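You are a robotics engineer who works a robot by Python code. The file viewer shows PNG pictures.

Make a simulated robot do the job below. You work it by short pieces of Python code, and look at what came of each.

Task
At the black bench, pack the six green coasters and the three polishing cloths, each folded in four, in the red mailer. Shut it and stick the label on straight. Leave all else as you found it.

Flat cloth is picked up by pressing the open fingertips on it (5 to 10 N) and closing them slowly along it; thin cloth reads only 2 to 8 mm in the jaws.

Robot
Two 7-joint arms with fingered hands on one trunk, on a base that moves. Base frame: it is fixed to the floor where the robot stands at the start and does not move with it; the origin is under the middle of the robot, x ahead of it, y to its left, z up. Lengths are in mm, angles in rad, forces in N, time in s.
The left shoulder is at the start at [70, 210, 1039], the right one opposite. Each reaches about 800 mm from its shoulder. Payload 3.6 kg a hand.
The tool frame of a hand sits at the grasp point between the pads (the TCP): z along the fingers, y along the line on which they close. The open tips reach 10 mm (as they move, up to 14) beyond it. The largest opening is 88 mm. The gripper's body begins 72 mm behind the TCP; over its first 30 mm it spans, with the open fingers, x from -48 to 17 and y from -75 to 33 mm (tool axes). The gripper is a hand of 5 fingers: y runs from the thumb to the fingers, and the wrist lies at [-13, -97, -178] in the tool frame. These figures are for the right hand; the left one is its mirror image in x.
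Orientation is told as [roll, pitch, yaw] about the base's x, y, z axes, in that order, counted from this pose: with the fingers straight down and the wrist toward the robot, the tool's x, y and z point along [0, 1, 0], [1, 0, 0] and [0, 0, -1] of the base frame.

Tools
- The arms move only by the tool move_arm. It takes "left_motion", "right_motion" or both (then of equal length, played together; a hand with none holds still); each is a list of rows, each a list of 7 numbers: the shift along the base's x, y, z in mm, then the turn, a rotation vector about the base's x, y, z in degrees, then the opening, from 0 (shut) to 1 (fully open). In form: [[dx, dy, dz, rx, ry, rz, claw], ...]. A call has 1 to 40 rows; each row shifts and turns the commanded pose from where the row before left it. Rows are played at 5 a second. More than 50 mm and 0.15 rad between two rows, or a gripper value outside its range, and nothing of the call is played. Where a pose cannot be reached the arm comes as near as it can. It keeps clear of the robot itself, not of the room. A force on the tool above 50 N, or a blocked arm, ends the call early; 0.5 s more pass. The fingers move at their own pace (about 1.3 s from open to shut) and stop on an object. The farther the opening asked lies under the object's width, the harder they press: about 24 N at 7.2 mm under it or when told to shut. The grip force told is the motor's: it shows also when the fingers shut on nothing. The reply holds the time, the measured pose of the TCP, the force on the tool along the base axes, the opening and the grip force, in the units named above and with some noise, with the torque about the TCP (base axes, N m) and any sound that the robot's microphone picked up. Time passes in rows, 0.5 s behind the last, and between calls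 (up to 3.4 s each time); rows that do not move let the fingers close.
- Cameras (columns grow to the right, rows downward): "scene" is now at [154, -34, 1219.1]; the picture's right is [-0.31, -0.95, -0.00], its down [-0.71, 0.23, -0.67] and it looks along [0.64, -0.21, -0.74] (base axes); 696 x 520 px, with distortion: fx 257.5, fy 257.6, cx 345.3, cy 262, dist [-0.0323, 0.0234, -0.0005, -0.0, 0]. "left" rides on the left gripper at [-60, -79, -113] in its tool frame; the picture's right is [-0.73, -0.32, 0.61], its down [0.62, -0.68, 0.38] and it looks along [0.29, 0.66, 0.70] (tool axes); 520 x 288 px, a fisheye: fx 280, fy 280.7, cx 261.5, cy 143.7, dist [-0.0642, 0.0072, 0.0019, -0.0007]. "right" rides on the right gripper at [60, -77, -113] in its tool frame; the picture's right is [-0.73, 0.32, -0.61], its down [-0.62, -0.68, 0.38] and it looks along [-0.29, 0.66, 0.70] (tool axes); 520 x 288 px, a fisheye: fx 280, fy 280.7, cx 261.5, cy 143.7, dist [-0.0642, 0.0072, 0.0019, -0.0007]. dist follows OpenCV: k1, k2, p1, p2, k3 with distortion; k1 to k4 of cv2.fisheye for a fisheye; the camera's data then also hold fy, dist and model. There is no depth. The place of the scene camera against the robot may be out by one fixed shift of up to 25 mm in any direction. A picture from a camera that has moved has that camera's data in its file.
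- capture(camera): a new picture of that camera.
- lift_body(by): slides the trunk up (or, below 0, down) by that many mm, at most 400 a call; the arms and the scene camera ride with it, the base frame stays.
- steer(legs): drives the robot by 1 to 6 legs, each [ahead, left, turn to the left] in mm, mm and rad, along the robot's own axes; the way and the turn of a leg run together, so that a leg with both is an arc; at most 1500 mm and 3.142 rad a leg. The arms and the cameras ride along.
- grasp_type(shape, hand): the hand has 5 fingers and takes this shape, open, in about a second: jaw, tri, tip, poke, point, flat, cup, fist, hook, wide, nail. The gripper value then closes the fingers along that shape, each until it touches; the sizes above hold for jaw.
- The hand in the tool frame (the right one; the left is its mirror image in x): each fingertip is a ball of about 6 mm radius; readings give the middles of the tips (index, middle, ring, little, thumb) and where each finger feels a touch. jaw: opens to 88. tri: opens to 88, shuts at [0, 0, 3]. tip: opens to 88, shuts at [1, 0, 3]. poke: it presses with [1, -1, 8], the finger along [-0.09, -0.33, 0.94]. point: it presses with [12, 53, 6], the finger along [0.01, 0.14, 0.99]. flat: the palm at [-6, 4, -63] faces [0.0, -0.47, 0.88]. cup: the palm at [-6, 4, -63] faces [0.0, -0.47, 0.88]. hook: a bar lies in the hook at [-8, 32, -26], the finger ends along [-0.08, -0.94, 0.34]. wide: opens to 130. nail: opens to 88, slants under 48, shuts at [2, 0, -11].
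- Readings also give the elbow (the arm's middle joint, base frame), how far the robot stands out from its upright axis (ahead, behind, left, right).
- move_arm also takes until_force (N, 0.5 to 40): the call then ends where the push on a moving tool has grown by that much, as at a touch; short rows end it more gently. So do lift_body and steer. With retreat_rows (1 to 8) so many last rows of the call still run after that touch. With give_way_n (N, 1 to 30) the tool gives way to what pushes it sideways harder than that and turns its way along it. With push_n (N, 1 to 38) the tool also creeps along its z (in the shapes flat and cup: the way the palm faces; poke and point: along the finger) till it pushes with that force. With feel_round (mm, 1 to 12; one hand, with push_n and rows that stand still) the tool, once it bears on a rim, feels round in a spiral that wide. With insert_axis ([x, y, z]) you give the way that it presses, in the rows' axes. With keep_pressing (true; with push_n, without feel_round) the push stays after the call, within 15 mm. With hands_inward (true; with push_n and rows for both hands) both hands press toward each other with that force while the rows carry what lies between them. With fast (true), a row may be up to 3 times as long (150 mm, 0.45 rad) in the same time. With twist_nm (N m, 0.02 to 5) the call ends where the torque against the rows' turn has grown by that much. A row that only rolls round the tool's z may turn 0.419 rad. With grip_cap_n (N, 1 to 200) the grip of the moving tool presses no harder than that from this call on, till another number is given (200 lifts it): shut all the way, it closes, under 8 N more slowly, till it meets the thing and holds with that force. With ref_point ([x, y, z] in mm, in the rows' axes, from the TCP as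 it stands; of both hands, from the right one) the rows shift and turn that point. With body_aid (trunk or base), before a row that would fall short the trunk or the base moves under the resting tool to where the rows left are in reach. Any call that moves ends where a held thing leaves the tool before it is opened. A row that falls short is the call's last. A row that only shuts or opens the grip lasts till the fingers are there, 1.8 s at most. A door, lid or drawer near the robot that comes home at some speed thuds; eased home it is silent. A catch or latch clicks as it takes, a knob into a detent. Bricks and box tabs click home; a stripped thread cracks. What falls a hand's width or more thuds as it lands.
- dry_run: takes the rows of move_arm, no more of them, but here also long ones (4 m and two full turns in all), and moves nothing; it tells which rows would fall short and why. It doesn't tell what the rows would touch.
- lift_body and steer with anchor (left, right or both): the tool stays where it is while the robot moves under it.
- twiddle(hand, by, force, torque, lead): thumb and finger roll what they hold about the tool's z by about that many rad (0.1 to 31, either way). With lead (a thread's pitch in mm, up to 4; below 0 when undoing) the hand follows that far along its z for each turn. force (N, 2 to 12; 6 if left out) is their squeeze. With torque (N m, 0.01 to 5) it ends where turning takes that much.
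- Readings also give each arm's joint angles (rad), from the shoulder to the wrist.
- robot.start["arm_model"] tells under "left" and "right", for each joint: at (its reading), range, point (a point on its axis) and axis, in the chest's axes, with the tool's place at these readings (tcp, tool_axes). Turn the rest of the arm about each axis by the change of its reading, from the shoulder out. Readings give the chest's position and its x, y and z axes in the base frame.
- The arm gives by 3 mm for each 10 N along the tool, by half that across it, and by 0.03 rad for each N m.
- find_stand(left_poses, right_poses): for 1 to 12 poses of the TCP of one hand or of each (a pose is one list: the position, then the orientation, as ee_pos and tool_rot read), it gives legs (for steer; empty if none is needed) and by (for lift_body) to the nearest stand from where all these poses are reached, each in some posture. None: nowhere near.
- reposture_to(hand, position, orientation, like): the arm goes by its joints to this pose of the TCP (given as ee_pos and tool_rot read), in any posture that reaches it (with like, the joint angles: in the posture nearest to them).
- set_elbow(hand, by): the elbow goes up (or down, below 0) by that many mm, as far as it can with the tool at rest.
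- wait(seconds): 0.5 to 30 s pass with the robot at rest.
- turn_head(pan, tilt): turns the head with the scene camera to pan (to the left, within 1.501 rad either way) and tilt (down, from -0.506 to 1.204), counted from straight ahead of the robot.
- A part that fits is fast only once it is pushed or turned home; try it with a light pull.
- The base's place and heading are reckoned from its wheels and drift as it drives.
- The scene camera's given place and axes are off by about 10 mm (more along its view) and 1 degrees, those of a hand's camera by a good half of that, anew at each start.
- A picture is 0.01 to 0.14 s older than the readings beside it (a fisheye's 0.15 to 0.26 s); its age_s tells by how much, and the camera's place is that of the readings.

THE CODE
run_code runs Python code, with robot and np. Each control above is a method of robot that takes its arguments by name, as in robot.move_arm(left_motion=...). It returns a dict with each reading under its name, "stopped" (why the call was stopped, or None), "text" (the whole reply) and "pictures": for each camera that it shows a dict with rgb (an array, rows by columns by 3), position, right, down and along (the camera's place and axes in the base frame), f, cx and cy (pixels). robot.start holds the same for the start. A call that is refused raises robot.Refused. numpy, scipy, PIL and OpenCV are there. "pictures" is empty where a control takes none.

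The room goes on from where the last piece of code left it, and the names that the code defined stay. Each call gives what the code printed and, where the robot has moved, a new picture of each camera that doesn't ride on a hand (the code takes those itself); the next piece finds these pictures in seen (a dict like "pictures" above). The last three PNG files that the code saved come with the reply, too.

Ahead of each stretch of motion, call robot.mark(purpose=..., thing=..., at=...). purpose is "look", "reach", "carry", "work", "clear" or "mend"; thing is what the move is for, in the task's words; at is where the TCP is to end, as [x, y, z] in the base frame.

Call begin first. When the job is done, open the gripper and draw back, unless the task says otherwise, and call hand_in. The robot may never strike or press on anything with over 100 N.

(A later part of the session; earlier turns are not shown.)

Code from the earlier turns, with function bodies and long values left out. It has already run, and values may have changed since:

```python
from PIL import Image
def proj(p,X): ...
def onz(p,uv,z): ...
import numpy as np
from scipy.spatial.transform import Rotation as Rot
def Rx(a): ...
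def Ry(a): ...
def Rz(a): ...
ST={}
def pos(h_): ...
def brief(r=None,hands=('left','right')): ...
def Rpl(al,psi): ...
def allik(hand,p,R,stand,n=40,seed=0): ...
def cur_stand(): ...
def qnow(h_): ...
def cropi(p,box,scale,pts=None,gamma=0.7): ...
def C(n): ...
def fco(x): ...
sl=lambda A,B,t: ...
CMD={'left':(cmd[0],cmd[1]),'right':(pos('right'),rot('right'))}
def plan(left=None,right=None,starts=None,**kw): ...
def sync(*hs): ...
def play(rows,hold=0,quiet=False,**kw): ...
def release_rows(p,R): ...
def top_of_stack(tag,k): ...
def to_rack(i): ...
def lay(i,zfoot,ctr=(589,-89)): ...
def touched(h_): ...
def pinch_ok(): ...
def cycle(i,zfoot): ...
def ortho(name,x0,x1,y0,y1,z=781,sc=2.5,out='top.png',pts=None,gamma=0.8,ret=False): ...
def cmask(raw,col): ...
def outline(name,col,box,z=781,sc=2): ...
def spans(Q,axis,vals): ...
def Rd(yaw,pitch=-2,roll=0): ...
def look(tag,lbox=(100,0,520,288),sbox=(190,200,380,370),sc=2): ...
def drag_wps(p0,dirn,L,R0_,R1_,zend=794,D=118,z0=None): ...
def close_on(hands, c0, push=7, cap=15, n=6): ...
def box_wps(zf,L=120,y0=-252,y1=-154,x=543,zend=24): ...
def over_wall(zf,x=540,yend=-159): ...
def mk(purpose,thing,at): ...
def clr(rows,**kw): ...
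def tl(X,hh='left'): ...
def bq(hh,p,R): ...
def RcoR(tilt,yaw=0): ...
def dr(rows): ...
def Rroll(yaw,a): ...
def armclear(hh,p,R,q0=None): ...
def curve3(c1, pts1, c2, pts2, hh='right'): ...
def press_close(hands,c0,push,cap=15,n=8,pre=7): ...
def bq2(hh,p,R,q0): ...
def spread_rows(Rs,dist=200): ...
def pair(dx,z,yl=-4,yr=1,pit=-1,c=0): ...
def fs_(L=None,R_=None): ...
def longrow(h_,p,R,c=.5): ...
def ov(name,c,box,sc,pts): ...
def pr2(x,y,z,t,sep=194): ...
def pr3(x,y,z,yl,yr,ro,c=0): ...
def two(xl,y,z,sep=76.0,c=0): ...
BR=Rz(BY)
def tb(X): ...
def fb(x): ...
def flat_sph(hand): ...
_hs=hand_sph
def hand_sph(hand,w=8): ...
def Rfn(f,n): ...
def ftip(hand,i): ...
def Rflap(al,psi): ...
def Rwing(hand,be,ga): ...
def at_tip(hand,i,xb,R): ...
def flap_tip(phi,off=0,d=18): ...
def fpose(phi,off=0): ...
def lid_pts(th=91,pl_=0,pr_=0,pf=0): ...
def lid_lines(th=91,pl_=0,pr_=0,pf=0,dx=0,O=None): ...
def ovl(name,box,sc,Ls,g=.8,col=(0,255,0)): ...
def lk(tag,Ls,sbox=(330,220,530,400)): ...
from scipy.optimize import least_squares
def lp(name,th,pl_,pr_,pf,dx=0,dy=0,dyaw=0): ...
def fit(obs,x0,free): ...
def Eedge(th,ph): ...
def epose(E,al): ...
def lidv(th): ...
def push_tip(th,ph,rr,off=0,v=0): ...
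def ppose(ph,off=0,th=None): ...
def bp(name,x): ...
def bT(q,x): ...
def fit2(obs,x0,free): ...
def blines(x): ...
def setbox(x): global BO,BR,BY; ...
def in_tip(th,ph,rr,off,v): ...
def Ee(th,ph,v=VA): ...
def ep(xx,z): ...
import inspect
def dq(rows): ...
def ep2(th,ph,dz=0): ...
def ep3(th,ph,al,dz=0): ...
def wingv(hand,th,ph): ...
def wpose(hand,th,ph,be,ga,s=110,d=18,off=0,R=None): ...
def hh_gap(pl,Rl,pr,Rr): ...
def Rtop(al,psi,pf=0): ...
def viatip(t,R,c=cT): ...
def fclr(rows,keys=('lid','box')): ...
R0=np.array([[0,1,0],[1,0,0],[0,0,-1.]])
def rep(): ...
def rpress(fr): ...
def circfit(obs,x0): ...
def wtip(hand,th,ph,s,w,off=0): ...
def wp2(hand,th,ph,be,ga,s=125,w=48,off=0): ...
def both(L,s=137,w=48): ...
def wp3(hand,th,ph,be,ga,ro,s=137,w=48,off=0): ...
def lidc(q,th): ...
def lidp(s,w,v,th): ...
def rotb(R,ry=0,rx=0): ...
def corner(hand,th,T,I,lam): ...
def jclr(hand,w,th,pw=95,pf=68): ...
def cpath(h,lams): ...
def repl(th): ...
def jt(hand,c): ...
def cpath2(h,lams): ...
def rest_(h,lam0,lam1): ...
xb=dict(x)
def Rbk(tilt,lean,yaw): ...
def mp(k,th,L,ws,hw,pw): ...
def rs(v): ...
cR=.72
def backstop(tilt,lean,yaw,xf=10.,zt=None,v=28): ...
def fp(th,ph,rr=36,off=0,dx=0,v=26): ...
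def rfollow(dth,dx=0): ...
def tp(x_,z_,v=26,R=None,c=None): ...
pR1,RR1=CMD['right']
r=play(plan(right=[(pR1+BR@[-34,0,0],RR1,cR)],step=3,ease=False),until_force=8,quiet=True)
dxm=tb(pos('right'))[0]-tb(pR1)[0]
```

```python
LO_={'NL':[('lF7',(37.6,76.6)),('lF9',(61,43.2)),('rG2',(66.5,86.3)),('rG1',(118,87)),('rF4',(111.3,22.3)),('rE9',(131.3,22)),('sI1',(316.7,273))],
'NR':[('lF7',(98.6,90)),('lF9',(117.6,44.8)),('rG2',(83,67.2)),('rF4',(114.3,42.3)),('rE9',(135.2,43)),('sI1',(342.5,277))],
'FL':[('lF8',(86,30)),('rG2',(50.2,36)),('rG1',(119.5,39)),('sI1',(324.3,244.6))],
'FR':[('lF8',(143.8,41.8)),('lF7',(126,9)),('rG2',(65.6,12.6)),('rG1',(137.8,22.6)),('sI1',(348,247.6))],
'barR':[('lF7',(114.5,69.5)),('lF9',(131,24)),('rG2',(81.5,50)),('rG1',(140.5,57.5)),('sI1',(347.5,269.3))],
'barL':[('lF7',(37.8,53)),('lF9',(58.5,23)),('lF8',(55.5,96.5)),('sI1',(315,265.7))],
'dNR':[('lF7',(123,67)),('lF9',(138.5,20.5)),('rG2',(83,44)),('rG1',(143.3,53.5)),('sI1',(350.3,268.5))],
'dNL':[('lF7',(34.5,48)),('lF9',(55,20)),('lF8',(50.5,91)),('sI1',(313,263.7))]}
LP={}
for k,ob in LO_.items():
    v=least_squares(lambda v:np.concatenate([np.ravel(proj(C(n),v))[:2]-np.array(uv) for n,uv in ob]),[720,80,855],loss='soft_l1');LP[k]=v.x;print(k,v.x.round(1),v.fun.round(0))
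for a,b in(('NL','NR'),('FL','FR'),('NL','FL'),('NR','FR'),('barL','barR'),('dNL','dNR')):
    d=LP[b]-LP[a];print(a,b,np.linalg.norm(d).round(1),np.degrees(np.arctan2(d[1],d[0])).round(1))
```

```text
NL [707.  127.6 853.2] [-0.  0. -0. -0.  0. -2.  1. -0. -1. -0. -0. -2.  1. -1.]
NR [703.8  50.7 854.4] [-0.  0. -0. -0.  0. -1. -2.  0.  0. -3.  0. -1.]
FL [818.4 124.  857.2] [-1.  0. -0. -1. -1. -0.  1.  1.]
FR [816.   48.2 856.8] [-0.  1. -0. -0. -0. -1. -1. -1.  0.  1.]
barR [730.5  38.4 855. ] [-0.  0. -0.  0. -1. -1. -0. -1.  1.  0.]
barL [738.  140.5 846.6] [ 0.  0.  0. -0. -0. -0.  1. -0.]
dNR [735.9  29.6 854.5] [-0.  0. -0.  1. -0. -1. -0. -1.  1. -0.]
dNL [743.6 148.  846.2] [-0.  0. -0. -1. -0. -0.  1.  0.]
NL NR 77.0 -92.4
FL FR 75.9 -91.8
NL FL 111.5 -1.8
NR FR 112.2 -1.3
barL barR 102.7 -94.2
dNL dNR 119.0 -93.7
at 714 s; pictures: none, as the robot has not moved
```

```python
obs=[('sI1',np.array([2,140,-2.]),(367.5,289.5)),('sI1',np.array([2,-140,-2.]),(468.7,310.5)),('sI1',np.array([-181,140,-2.]),(354.3,351)),('sI1',np.array([-181,-140,-2.]),(473.5,379)),('sI1',np.array([-181,-140,-76.]),(461.5,388)),('sI1',np.array([-181,140,-76.]),(354.3,362.3)),
('rI1',np.array([2,140,-2.]),(171,55)),('rI1',np.array([-181,140,-2.]),(30,232)),('lI1',np.array([-181,-140,-76.]),(517,115)),('lI1',np.array([-181,-140,-2.]),(473,16))]
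x=fit2(obs,dict(th=0,pf=90,pl_=90,pr_=90,dx=-29),['dx','dy','dyaw']);xb=dict(x);setbox(xb)
LY=-1.8;LN=(LP['NL']+LP['NR'])/2;LN[2]=854.5;RL0=Rz(LY)
# label frame: origin near-edge middle, x along the label
def lab_hand(LR,LNp,psi,al=4,gx=11.,gy=0.):
    Rr=Rz(psi)@Rpl(al,0);return LNp+LR@(np.array([gx,gy,0])-Rr@[0,0,3]),LR@Rr
def lab_on_lid(tilt,up=0):
    LR=BR@Ry(tilt);far=fb([-89+56,0,-3+up]);return LR,far-LR@[112,0,0]
st=cur_stand();print(np.round(qnow('left'),2))
for psi in(15,0,-15,-30,-45):
    a=lab_hand(RL0,LN,psi);b=lab_hand(*lab_on_lid(19),psi)
    print(psi,a[0].round(0),bq('left',*a),b[0].round(0),bq('left',*b))
    for nm,w in(('pick',a),('place',b)):
        s_=allik('left',w[0],w[1],st,n=30);print('   ',nm,[(round(m_,2),r_[0].round(1).tolist()) for m_,r_ in s_[:1]+s_[len(s_)//2:len(s_)//2+1]])
```

```text
{'dx': -24.5, 'dy': -1.4, 'dyaw': 0.6} [ 0.  0. -1. -1.  0. -1. -0. -1. -0. -2. -1. -2. -1.  1.  0. -2.  2. -0. -0. -1.]
box [ 650.9 -165.8  856. ] -5.5
[ 0.09  0.02 -1.25  1.56 -1.16 -0.9   1.38]
15 [714.  88. 855.] (0.44, [1.1, 0.04, -1.98, 1.02, 0.28, -0.95, -1.29]) [ 520. -154.  887.] None
    pick [(np.float64(0.36), [0.6, -0.0, -0.9, 1.0, -0.3, -0.9, -2.0]), (np.float64(0.04), [1.3, -0.2, -2.5, 1.0, -2.5, 0.8, 2.2])]
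    place []
0 [713.  89. 855.] (0.61, [0.8, 0.21, -1.41, 1.15, 0.02, -0.78, -1.88]) [ 520. -153.  887.] (0.05, [1.25, -0.35, -2.11, 1.41, 0.76, -1.21, -1.29])
    pick [(np.float64(0.51), [0.5, 0.1, -0.9, 1.1, -0.1, -0.8, -2.3]), (np.float64(0.03), [1.4, -0.0, -2.5, 1.1, 0.3, -0.7, -0.9])]
    place [(np.float64(0.11), [1.1, -0.3, -2.0, 1.4, -2.5, 1.3, 1.7]), (np.float64(0.07), [1.1, -0.3, -1.9, 1.4, -2.6, 1.3, 1.7])]
-15 [714.  90. 855.] (0.71, [0.98, 0.31, -1.7, 1.18, 0.18, -0.51, -1.89]) [ 520. -152.  887.] (0.27, [1.1, -0.13, -1.93, 1.55, 0.55, -1.13, -1.61])
    pick [(np.float64(0.7), [1.1, 0.3, -1.9, 1.2, 0.2, -0.5, -1.7]), (np.float64(0.06), [1.4, 0.1, -2.5, 1.2, -0.0, -0.5, -0.8])]
    place [(np.float64(0.12), [0.9, -0.1, -1.7, 1.5, -2.7, 1.2, 1.3]), (np.float64(0.07), [0.8, -0.1, -1.6, 1.5, -2.8, 1.3, 1.2])]
-30 [714.  90. 855.] (0.43, [0.49, 0.14, -0.61, 1.11, -2.44, 0.65, -0.44]) [ 521. -152.  887.] (0.36, [0.81, 0.06, -1.59, 1.61, 0.47, -1.06, -2.2])
    pick [(np.float64(0.54), [0.7, 0.3, -1.1, 1.1, -2.3, 0.4, -0.0]), (np.float64(0.16), [1.3, 0.2, -2.3, 1.1, 2.7, 0.2, 2.2])]
    place [(np.float64(0.33), [1.3, -0.1, -2.1, 1.6, -2.5, 0.8, 1.5]), (np.float64(0.1), [0.6, 0.0, -1.4, 1.6, -2.8, 1.1, 0.7])]
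-45 [714.  91. 855.] (0.74, [0.92, 0.34, -1.46, 0.93, -1.31, 0.38, -0.89]) [ 521. -151.  887.] (0.42, [1.27, 0.02, -2.08, 1.59, -2.4, 0.52, 1.13])
    pick [(np.float64(0.74), [1.0, 0.3, -1.7, 0.9, -0.9, 0.3, -1.1]), (np.float64(0.28), [0.5, -0.1, -0.0, 0.9, -2.5, 1.0, -1.2])]
    place [(np.float64(0.49), [1.1, 0.1, -1.9, 1.6, -2.4, 0.7, 0.9]), (np.float64(0.16), [0.6, 0.1, -1.3, 1.6, 0.6, -1.0, -2.8])]
at 714 s; pictures: none, as the robot has not moved
```

```python
sync('left');sync('right')
PSI=-25
def Rh(psi,pitch,roll): return Rz(psi)@Ry(pitch)@Rx(roll)@Ry(-90)@R0
pG,RG=lab_hand(RL0,LN,PSI,al=3,gx=12)
print(np.degrees(Rot.from_matrix(RG@Rh(PSI+LY,3,-180).T).magnitude()),np.degrees(Rot.from_matrix(CMD['left'][1]@Rh(-11,52,0).T).magnitude()))
p0_,R0_=CMD['left']
wl=[(p0_+BR@[-16,8,40],Rh(-14,50,-8),.48),(np.array([505,-70,940.]),Rh(-25,40,-60),.46),(np.array([570,30,925.]),Rh(-30,22,-125),.44),(pG+[-75,12,18],Rh(PSI+LY,6,-172),.42),(pG+RL0@[-42,0,0],RG,.42)]
def RPin(tilt=10,lean=0,yaw=0): return Rbk(tilt,lean,yaw)
q0_,Q0_=CMD['right'];RW=RPin(12,8,0);pW=fb([-50,-95,62])
wr=[(q0_+BR@[7,-2,14],Q0_,cR),(q0_+BR@[8,-20,52],sl(Q0_,RW,.25),.55),(pW+BR@[10,35,4],sl(Q0_,RW,.6),.35),(pW+BR@[2,8,0],sl(Q0_,RW,.9),.15),(pW,RW,.1)]
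rows=plan(left=wl,right=wr,step=26,rstep=8);dr(rows);clr(rows)
pP,RPl=lab_hand(*lab_on_lid(19),PSI,al=3,gx=12)
print(dq(plan(left=wl+[(pG,RG,0),(pG+[-40,0,50],RG,0),(pP+[0,0,40],RPl,0),(pP,RPl,0)],step=40,rstep=8.4)))
```

```text
1.495017350331095e-14 0.3580470741670539
25 every row is in reach
   near ('right', 'box') -3 mm at row 1 [659.0, -126.0, 850.0]
   near ('right', 'lid') 1 mm at row 1 [661.0, -127.0, 853.0]
   near ('left', 'box') 3 mm at row 1 [465.0, -123.0, 852.0]
   near ('left', 'lid') 5 mm at row 1 [465.0, -123.0, 852.0]
   near ('left', 'disp') 18 mm at row 25 [677.0, 95.0, 831.0]
{'l:box': (3, 1), 'l:lid': (5, 1), 'l:disp': (18, 25), 'l:bench': (31, 25), 'r:box': (-3, 1), 'r:lid': (1, 1), 'r:stack': (37, 1)}
left hand would fall short: row 34, 35, 36, 37, 38 (row 34: the arm would meet the robot's body; short by 11.0 mm and 0.017 rad; another posture of the arm reaches the la
at 714 s; pictures: scene
```

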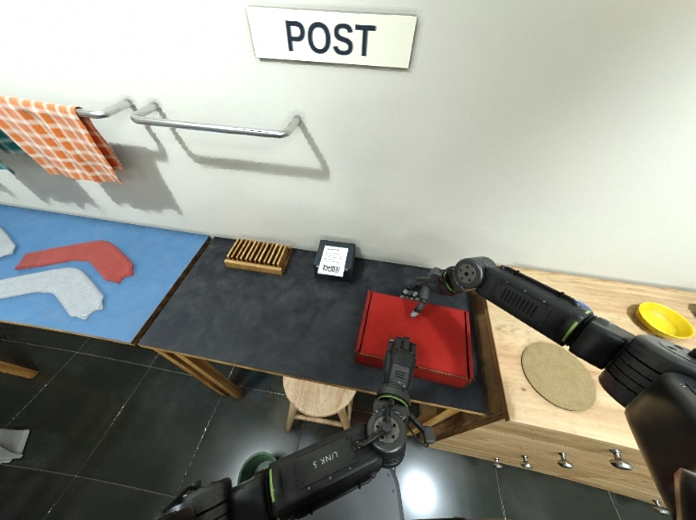

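```python
def full(psi,tilt=19,vv=0,wait=pW):
    pG,RG=lab_hand(RL0,LN,psi,al=3,gx=12);LR,LQ=lab_on_lid(tilt);pP,RPl=lab_hand(LR,LQ+BR@[0,vv,0],psi,al=3,gx=12)
    L=wl[:3]+[(pG+[-75,12,18],Rh(psi+LY,6,-172),.42),(pG,RG,0),(pG+[-40,0,50],RG,0),(pP+[0,0,40],RPl,0),(pP,RPl,0)]
    Rr=wr[:3]+[(wait,RW,.1)]*5
    rows=plan(left=L,right=Rr,step=60,rstep=20)
    d=robot.dry_run(**{k:[[float(x) for x in r_] for r_ in v] for k,v in rows.items()});return len(rows['left_motion']),d['text'].split('\n')[0][:260]
for psi in(-25,-35,-45,-55): print(psi,full(psi))
```

```text
Traceback (most recent call last):
  File "code346", line 7, in <module>
    for psi in(-25,-35,-45,-55): print(psi,full(psi))
                                           ~~~~^^^^^
  File "code346", line 6, in full
    d=robot.dry_run(**{k:[[float(x) for x in r_] for r_ in v] for k,v in rows.items()});return len(rows['left_motion']),d['text'].split('\n')[0][:260]
Refused: the rows must be a list of 1 to 40 entries
at 714 s; pictures: none, as the robot has not moved
```

```python
def wrows(h,wps):
    p,R=CMD[h];o=[]
    for p1,R1,c in wps:
        o.append([*map(float,p1-p),*map(float,np.degrees(Rot.from_matrix(R1@R.T).as_rotvec())),float(c)]);p,R=p1,R1
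    return o
def full(psi,tilt=19,vv=0,wait=pW):
    pG,RG=lab_hand(RL0,LN,psi,al=3,gx=12);LR,LQ=lab_on_lid(tilt);pP,RPl=lab_hand(LR,LQ+BR@[0,vv,0],psi,al=3,gx=12)
    L=wl[:3]+[(pG+[-75,12,18],Rh(psi+LY,6,-172),.42),(pG,RG,0),(pG+[-40,0,50],RG,0),(pP+[0,0,40],RPl,0),(pP,RPl,0)]
    Rr=wr[:3]+[(wait,RW,.1)]*5
    return robot.dry_run(left_motion=wrows('left',L),right_motion=wrows('right',Rr))['text'].split('\n')[0][:300]
for psi in(-25,-35,-45,-55): print(psi,full(psi))
```

```text
-25 left hand would fall short: row 7, 8 (row 7: the arm would meet the robot's body; short by 148.0 mm and 0.175 rad; another posture of the arm reaches the last pose; with body_aid the robot looks for a place from which the rows are in reach)
-35 left hand would fall short: row 7, 8 (row 7: the arm would meet the robot's body; short by 75.0 mm and 0.087 rad; another posture of the arm reaches the last pose; with body_aid the robot looks for a place from which the rows are in reach)
-45 left hand would fall short: row 7 (row 7: the arm would meet the robot's body; short by 15.0 mm and 0.017 rad; another posture of the arm reaches the last pose; with body_aid the robot looks for a place from which the rows are in reach)
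-55 every row is in reach
at 714 s; pictures: scene
```

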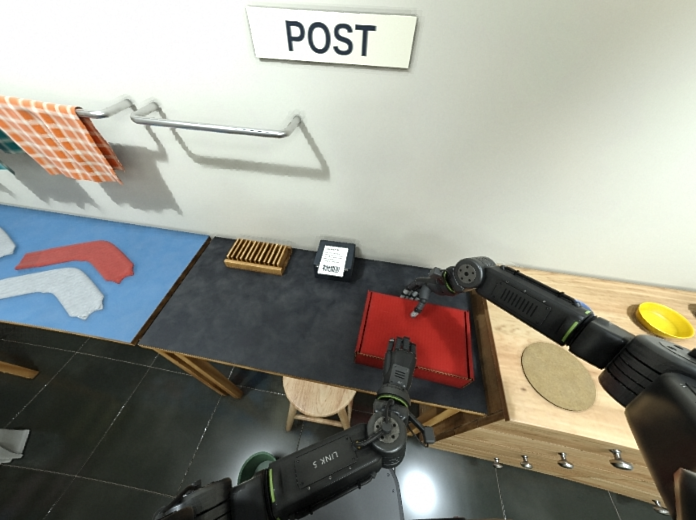

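```python
PSI=-56
print(full(PSI,21),full(PSI,24),full(-52,21))
pG,RG=lab_hand(RL0,LN,PSI,al=2,gx=12.5)
wl=[(p0_+BR@[-16,8,40],Rh(-15,50,-8),.48),(np.array([510,-60,940.]),Rh(-32,38,-62),.46),(np.array([580,45,920.]),Rh(-48,20,-128),.44),(pG+[-72,16,14],Rh(PSI+LY,5,-173),.42),(pG+RL0@[-42,0,0],RG,.42)]
rows=plan(left=wl,right=wr,step=26,rstep=8);dr(rows);clr(rows)
S=_hs('left',37);Wd=(pG+S[:,:3]@RG.T-LN)@RL0;print('max label-x of hand below/above',(Wd[:,0]+S[:,3])[Wd[:,2]<0].max().round(1),(Wd[:,0]+S[:,3])[Wd[:,2]>0].max().round(1),'lowest',(Wd[:,2]-S[:,3]).min().round(0))
print((LP['barR']-LN)@RL0,(LP['barL']-LN)@RL0,(LP['dNR']-LN)@RL0,(LP['dNL']-LN)@RL0)
```

```text
every row is in reach every row is in reach every row is in reach
24 every row is in reach
   near ('right', 'box') -3 mm at row 1 [659.0, -126.0, 850.0]
   near ('right', 'lid') 1 mm at row 1 [661.0, -127.0, 853.0]
   near ('left', 'box') 3 mm at row 1 [465.0, -123.0, 852.0]
   near ('left', 'lid') 5 mm at row 1 [465.0, -123.0, 852.0]
   near ('left', 'disp') 15 mm at row 24 [680.0, 93.0, 831.0]
{'l:box': (3, 1), 'l:lid': (5, 1), 'l:disp': (15, 24), 'l:bench': (30, 24), 'r:box': (-3, 1), 'r:lid': (1, 1), 'r:stack': (37, 1)}
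max label-x of hand below/above 22.7 18.8 lowest -44.0
[ 26.68 -49.95   0.48] [30.97 52.33 -7.91] [ 32.32 -58.61  -0.03] [36.33 60.04 -8.3 ]
at 714 s; pictures: scene
```

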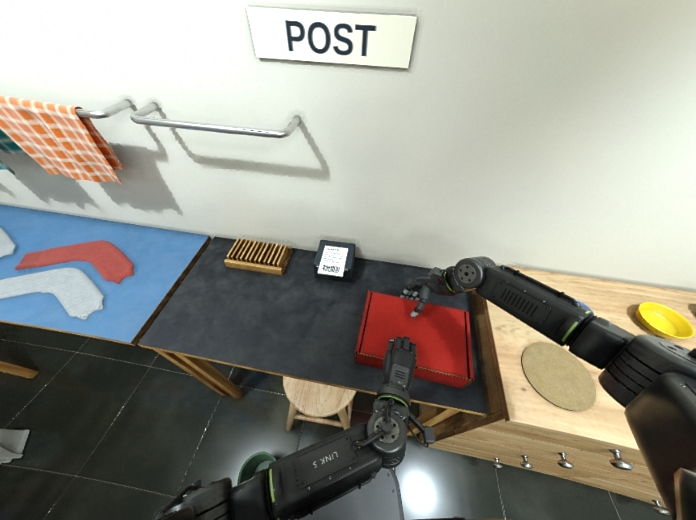

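```python
mk('reach','label',pG)
r=play(rows,hold=1,quiet=True);print(r['stopped']);brief(r,['left','right'])
def lab_lines(LR,LQ,L=112,w=38): return [np.array([LQ+LR@np.array(q,float) for q in[(0,w,0),(0,-w,0),(L,-w,0),(L,w,0),(0,w,0)]])]
lk('J1',blines(xb)+lab_lines(RL0,LN),sbox=(290,220,490,400))
```

```text
None
t 720.0 stopped: None
  left [675.9, 92.4, 853.6] [0.134, 1.534, 2.269] F [-1.3, 1.0, -1.3] w 38.4 gf 0.0 q [0.5, 0.16, -0.44, 1.01, 1.17, -0.97, 1.92] elb [286.0, 254.0, 1026.0]
  right [589.6, -255.1, 917.4] [0.138, 0.215, -0.063] F [0.4, -1.6, -0.9] w 7.6 gf 0.0 q [0.71, 1.26, -1.15, 1.98, 0.83, -0.98, 1.17] elb [333.0, -489.0, 1197.0]
  ! left joints allow a turn about the tool's z of: [1.047, -0.524]
  ! right joints allow a turn about the tool's z of: [0.524, -1.92]
at 720 s; pictures: scene, c2.png, c1.png
```

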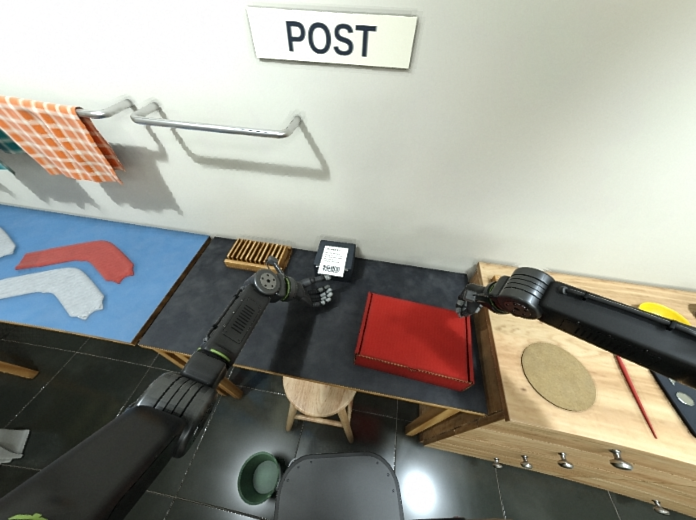

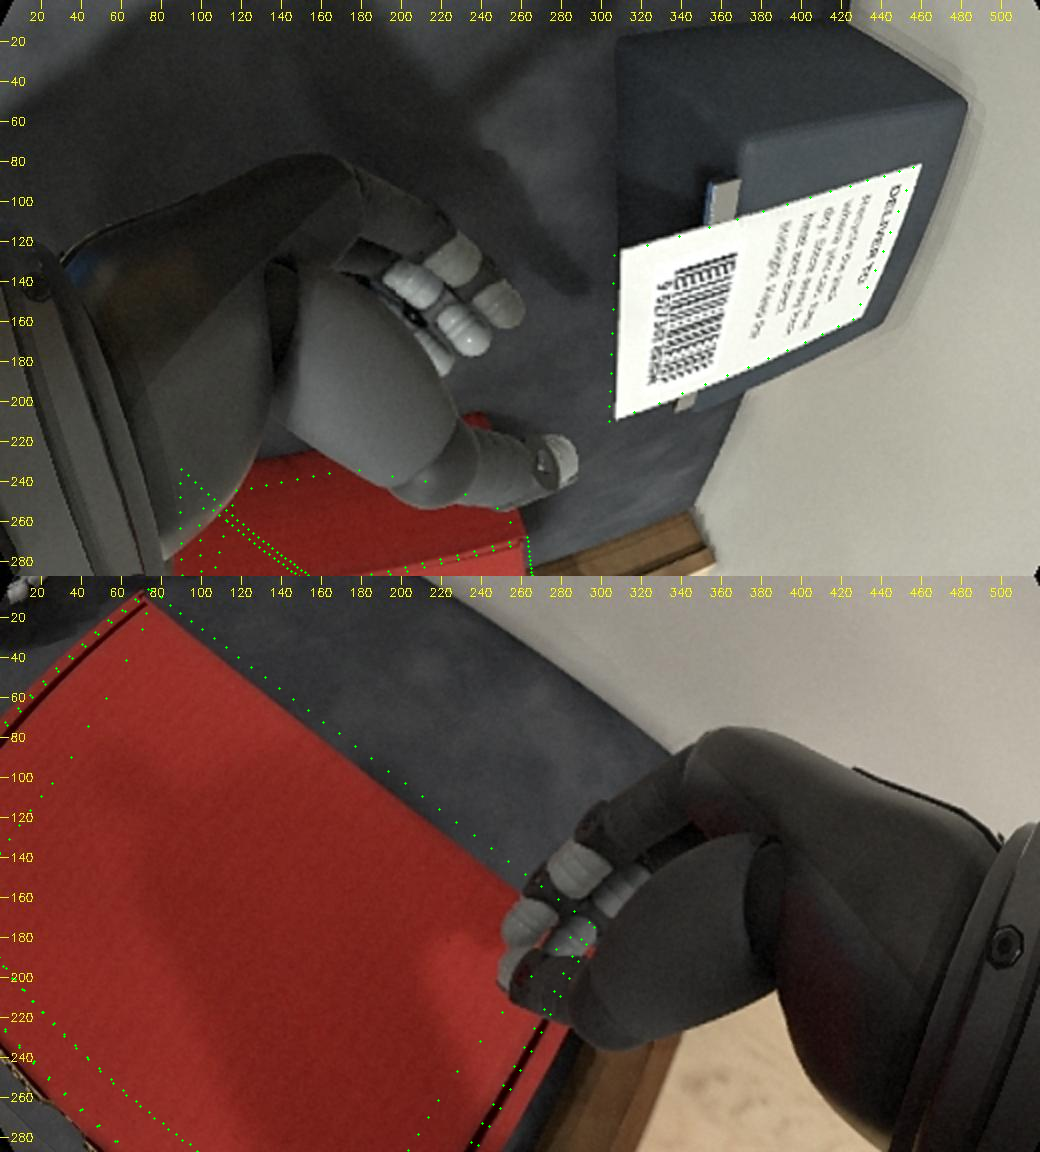

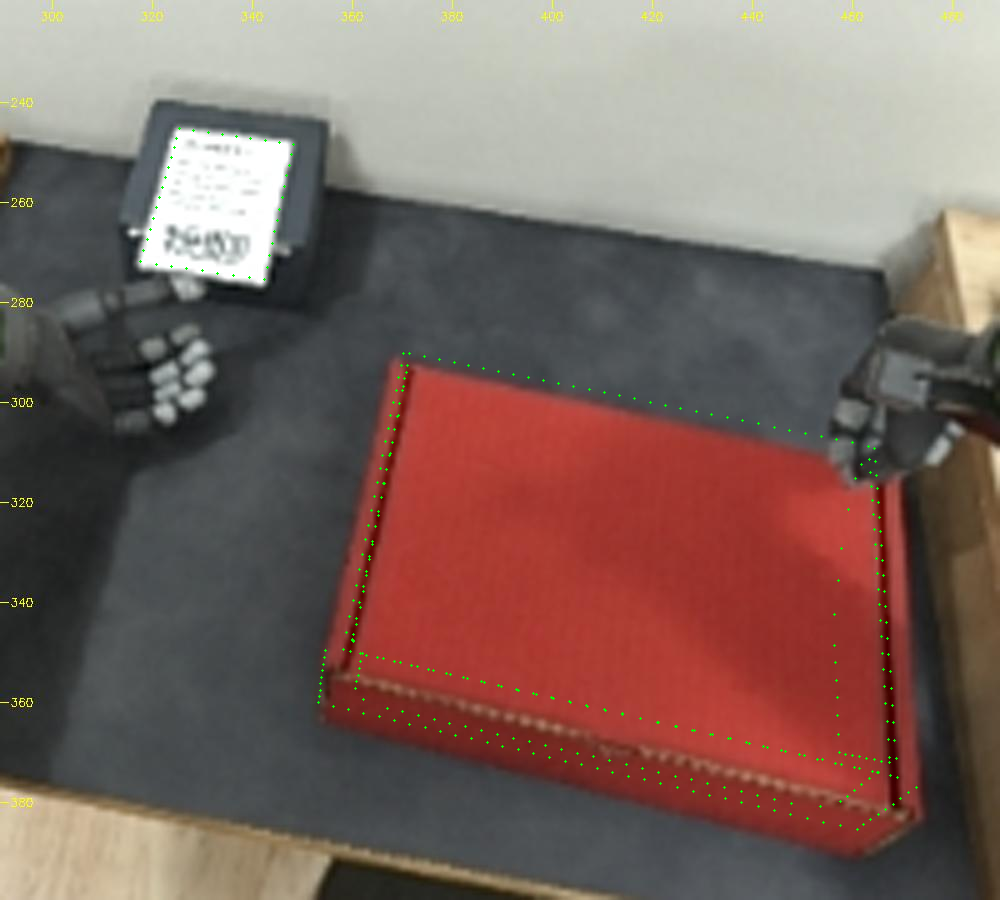

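```python
for k,uv in dict(NL=(310.3,124.5),NR=(306.5,209),FL=(460,81.5),FR=(430,158)).items(): LO_[k]=[o for o in LO_[k] if o[0]!='lJ1']+[('lJ1',uv)]
def lfit(obs,x0,dims=None,wts=None):
    def rs(v):
        L,w=(v[6],v[7]) if dims is None else dims;LR=Rz(v[3])@Ry(v[4])@Rx(v[5]);o=[]
        for k,ob in obs.items():
            if k not in('NL','NR','FL','FR'):continue
            q=v[:3]+LR@np.array([L*(k[0]=='F'),w*(1 if k[1]=='L' else -1),0])
            for n,uv in ob:o+=list((np.ravel(proj(C(n),q))[:2]-np.array(uv))*(wts or {}).get(n,1))
        return o
    s=least_squares(rs,x0 if dims is None else x0[:6],loss='soft_l1');print(s.x.round(1),np.abs(s.fun).max().round(1));return s.x
v=lfit(LO_,[*LN,LY,0,0,112,38],wts={'lJ1':2.5})
v1=lfit({k:[o for o in ob if o[0]=='lJ1'] for k,ob in LO_.items()},[*LN,LY,0,0],dims=(v[6],v[7]))
v2=lfit({k:[o for o in ob if o[0][0]=='l'] for k,ob in LO_.items()},[*LN,LY,0,0,112,38])
print('bar front',(onz(C('lJ1'),(353,112),852)-v[:3])@Rz(v[3]),(onz(C('lJ1'),(355,91),852)-v[:3])@Rz(v[3]),(onz(C('lJ1'),(336.5,205),852)-v[:3])@Rz(v[3]))
Image.fromarray(cropi('sJ1',(345,280,485,400),7,None,.7)).save('c1.png')
Image.fromarray(cropi('rJ1',(0,0,330,288),3,None,.7)).save('c2.png')
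```

```text
[707.   89.9 854.   -1.5  -0.5   0.1 113.1  38.3] 2.5
[707.1  90.2 854.4  -1.6  -0.3   0.1] 0.5
[706.8  89.4 853.5  -1.6  -0.4   0.2 113.8  38.4] 1.6
bar front [25.25 35.96 -1.98] [24.84 49.06 -1.98] [ 25.39 -53.21  -1.98]
at 720 s; pictures: c1.png, c2.png
```

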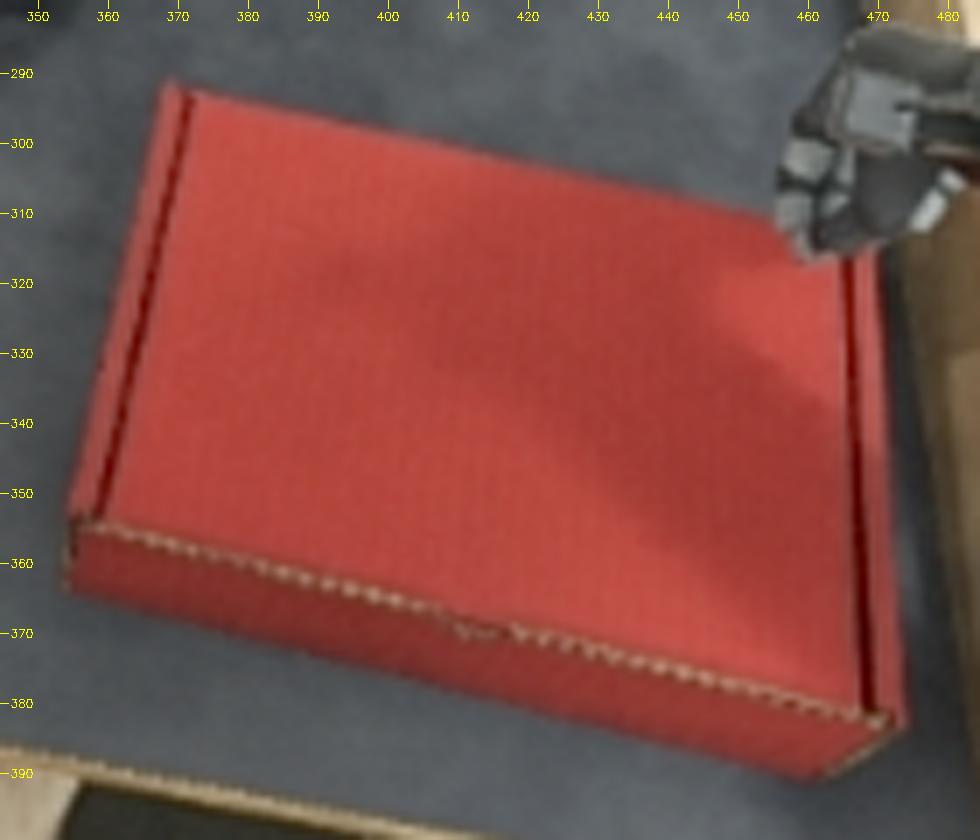

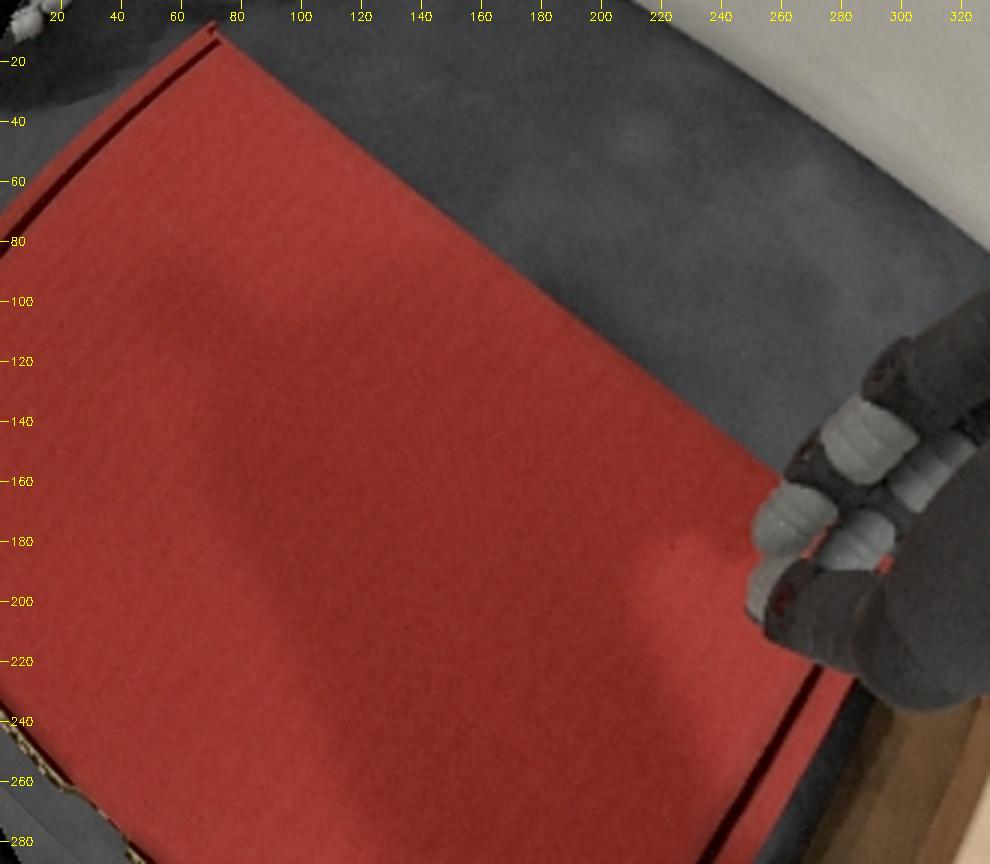

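```python
LN=v[:3].copy();LY=float(v[3]);RL0=Rz(LY);LL,LW=113.5,38.3
def edge_dir(n,a,b,z=853):
    A,B=onz(C(n),a,z),onz(C(n),b,z);d=B-A;return round(float((np.degrees(np.arctan2(d[1],d[0]))+45)%90-45),1),tb(A).round(0).tolist(),tb(B).round(0).tolist()
print('right cam rear',edge_dir('rJ1',(75,13),(260,159)),'\n right gap',edge_dir('rJ1',(273,221),(235,287)),'\n left gap',edge_dir('rJ1',(71,14),(0,82)),'\n front',edge_dir('rJ1',(0,237),(49,287)))
print('scene rear',edge_dir('sJ1',(373,292.6),(455,310)),'\n front',edge_dir('sJ1',(359,354.8),(468,382)),'\n left',edge_dir('sJ1',(371.7,293.5),(358.6,353.5)),'\n right',edge_dir('sJ1',(465.7,317),(468.7,381)))
print('scene label',edge_dir('sI1',(316.7,273),(342.5,277),854),edge_dir('sI1',(316.7,273),(324.3,244.6),854),edge_dir('sI1',(342.5,277),(348,247.6),854))
obs=[('sJ1',np.array([2,140,-2.]),(368,290.7)),('sJ1',np.array([-181,140,-2.]),(354,353)),('sJ1',np.array([-181,-140,-2.]),(474,382.5)),('sJ1',np.array([-181,-140,-76.]),(461.5,391)),('sJ1',np.array([-181,140,-76.]),(353.7,363.5)),('rJ1',np.array([2,140,-2.]),(70.5,7))]
x=fit2(obs,dict(th=0,pf=90,pl_=90,pr_=90,dx=-7),['dx','dy','dyaw']);xb=dict(x);setbox(xb)
def lab_on_lid(tilt,up=0,dv=0,dyaw=0):
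    LR=BR@Rz(dyaw)@Ry(tilt);far=fb([-89+LL/2,dv,-4+up]);return LR,far-LR@[LL,0,0]
sync('left');pG,RG=lab_hand(RL0,LN,PSI,al=2,gx=12.5);pP,RPl=lab_hand(*lab_on_lid(21),PSI,al=2,gx=12.5)
rows=plan(left=[(pG,RG,.42),(pG+[-25,0,45],RG,.42),(pP+[0,0,40],RPl,.42),(pP,RPl,.42)],step=20);dr(rows)
```

```text
right cam rear (-6.4, [-4.0, 125.0, -3.0], [-7.0, -97.0, -3.0]) 
 right gap (-6.5, [-44.0, -131.0, -3.0], [-104.0, -130.0, -3.0]) 
 left gap (-6.3, [-7.0, 127.0, -3.0], [-100.0, 129.0, -3.0]) 
 front (-5.7, [-187.0, 37.0, -3.0], [-187.0, -16.0, -3.0])
scene rear (-6.2, [-4.0, 124.0, -3.0], [-6.0, -105.0, -3.0]) 
 front (-6.5, [-188.0, 128.0, -3.0], [-193.0, -128.0, -3.0]) 
 left (-6.4, [-8.0, 127.0, -3.0], [-186.0, 130.0, -3.0]) 
 right (-6.7, [-21.0, -133.0, -3.0], [-190.0, -130.0, -3.0])
scene label (-2.5, [24.0, 300.0, -2.0], [28.0, 221.0, -2.0]) (-0.5, [24.0, 300.0, -2.0], [143.0, 311.0, -2.0]) (-0.6, [28.0, 221.0, -2.0], [149.0, 232.0, -2.0])
{'dx': -7.5, 'dy': -0.2, 'dyaw': -1.2} [ 1.  1.  1. -1. -0.  0.  0. -0. -0. -1. -1.  0.]
box [ 643. -169.  856.] -6.7
24 every row is in reach
at 720 s; pictures: scene
```

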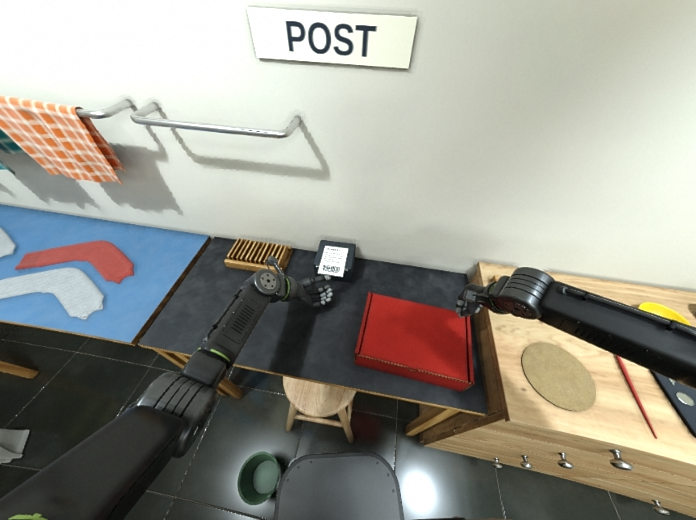

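```python
xb['dyaw']=0.3;xb['dx']=1.5;setbox(xb)
mk('reach','label',pG)
r=play(plan(left=[(pG+RL0@[-14,0,0],RG,.32),(pG,RG,.22)],step=8),until_force=6,quiet=True);print(r['stopped'])
if not r['stopped']:
    r=play({'left_motion':[[0,0,0,0,0,0,.1],[0,0,0,0,0,0,0],[0,0,0,0,0,0,0],[0,0,0,0,0,0,0]]},grip_cap_n=14)
print(ST['left_fingertips'],ST['left_touch'])
lk('J2',blines(xb)+lab_lines(RL0,LN,LL,LW),sbox=(290,220,490,400))
```

```text
box [ 644.6 -168.2  856. ] -6.4
None
t 724.5 stopped: None
  left [718.2, 92.5, 855.1] [0.091, 1.536, 2.227] F [0.1, 0.8, 3.2] w 3.7 gf 13.9 q [0.7, 0.06, -0.4, 0.65, 1.23, -0.95, 1.74] elb [338.0, 233.0, 1062.0]
  ! left_mean force: [-0.09, -0.34, 1.61]
  ! left_touch: [[-3.2, 0.6, 2.3], [9.1, 1.5, 1.8], -, -, [-0.7, -0.1, 0.8]]
  ! right_mean force: [-0.28, -1.8, -0.68]
  ! left joints allow a turn about the tool's z of: [0.873, -0.175]
[[-4.2, 3.9, 2.1], [9.4, 5.2, 3.2], [22.9, 3.5, -0.3], [36.0, 4.1, -10.4], [-0.2, -4.0, 0.9]] [[-3.2, 0.6, 2.3], [9.1, 1.5, 1.8], None, None, [-0.7, -0.1, 0.8]]
at 725 s; pictures: scene, c2.png, c1.png
```

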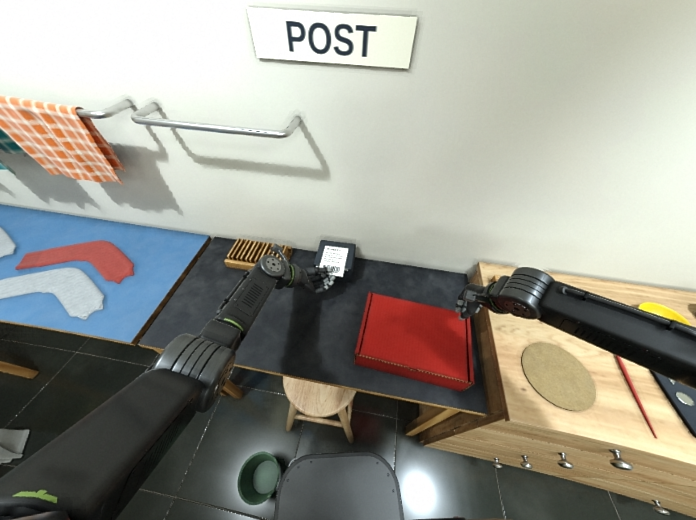

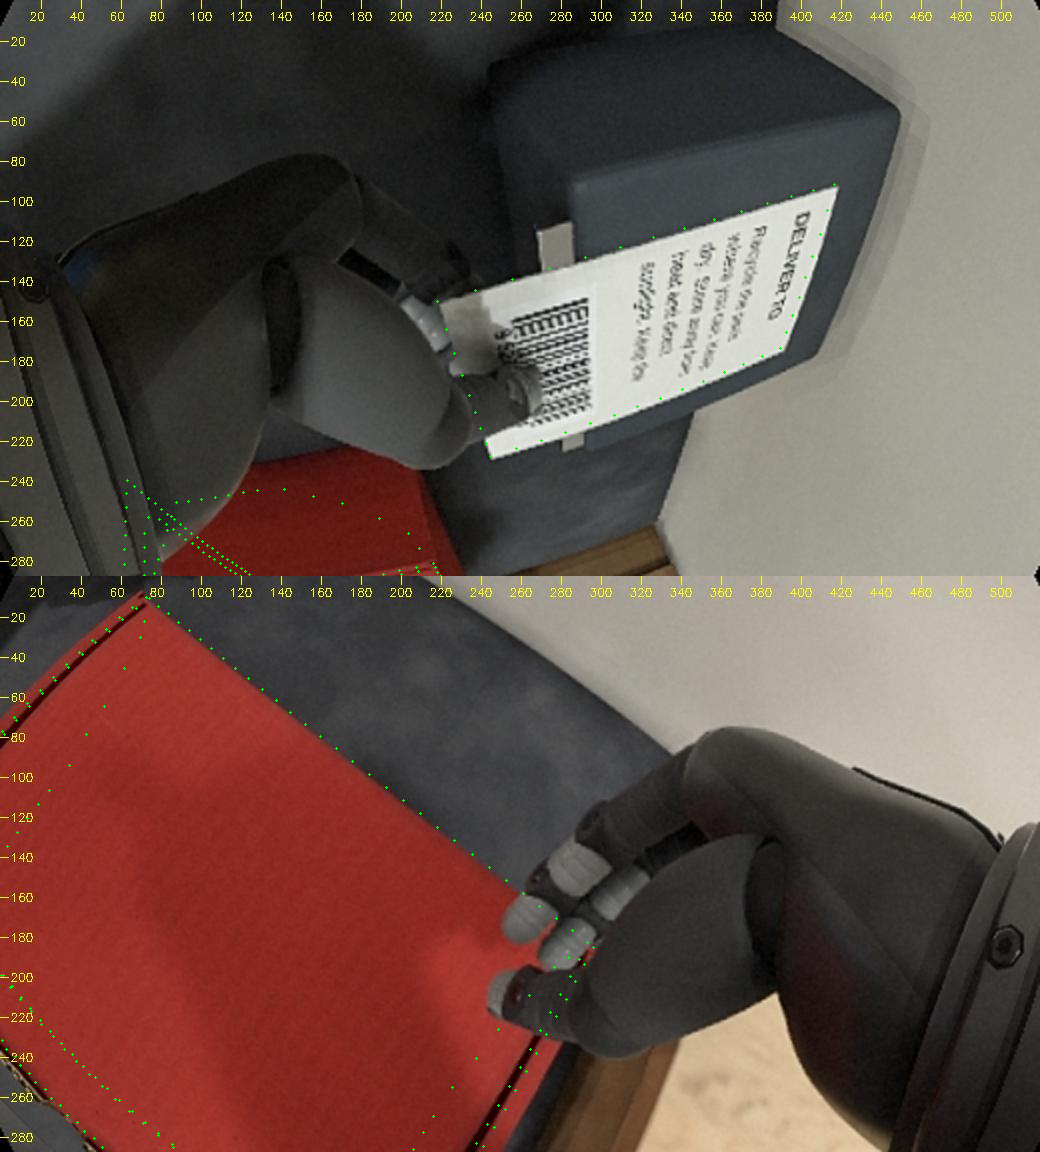

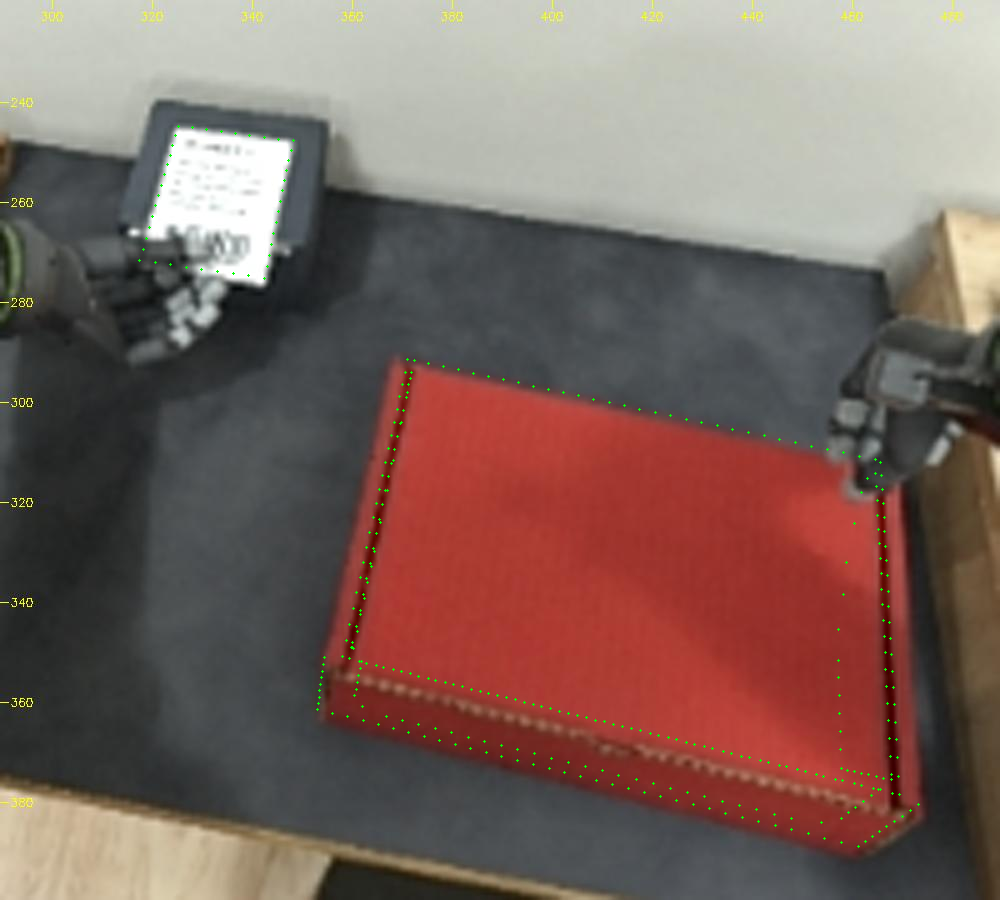

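```python
mk('carry','label',pG+RL0@[-22,0,26])
r=play(plan(left=[(pG+RL0@[-5,0,7],RG,0),(pG+RL0@[-22,0,26],RG,0)],step=4),until_force=10)
print(ST['left_fingertips'],ST['left_touch'])
lk('J3',blines(xb)+lab_lines(RL0,LN+pos('left')-pG,LL,LW),sbox=(290,220,490,400))
```

```text
t 727.1 stopped: None
  left [696.5, 92.2, 880.1] [0.117, 1.534, 2.251] F [0.5, 0.1, -0.3] w 2.8 gf 13.9 q [0.56, 0.14, -0.43, 1.0, 1.15, -1.01, 1.96] elb [303.0, 253.0, 1037.0]
  ! left_touch: [[-5.2, 1.7, 1.8], [9.1, 2.1, 2.4], -, -, [-0.5, 1.5, 0.8]]
  ! left joints allow a turn about the tool's z of: [1.92, -0.524]
[[-5.2, 5.1, 3.4], [9.2, 5.5, 2.8], [22.9, 2.1, 0.2], [36.0, 4.1, -10.4], [-1.1, -3.2, 0.8]] [[-5.2, 1.7, 1.8], [9.1, 2.1, 2.4], None, None, [-0.5, 1.5, 0.8]]
at 727 s; pictures: scene, c2.png, c1.png
```

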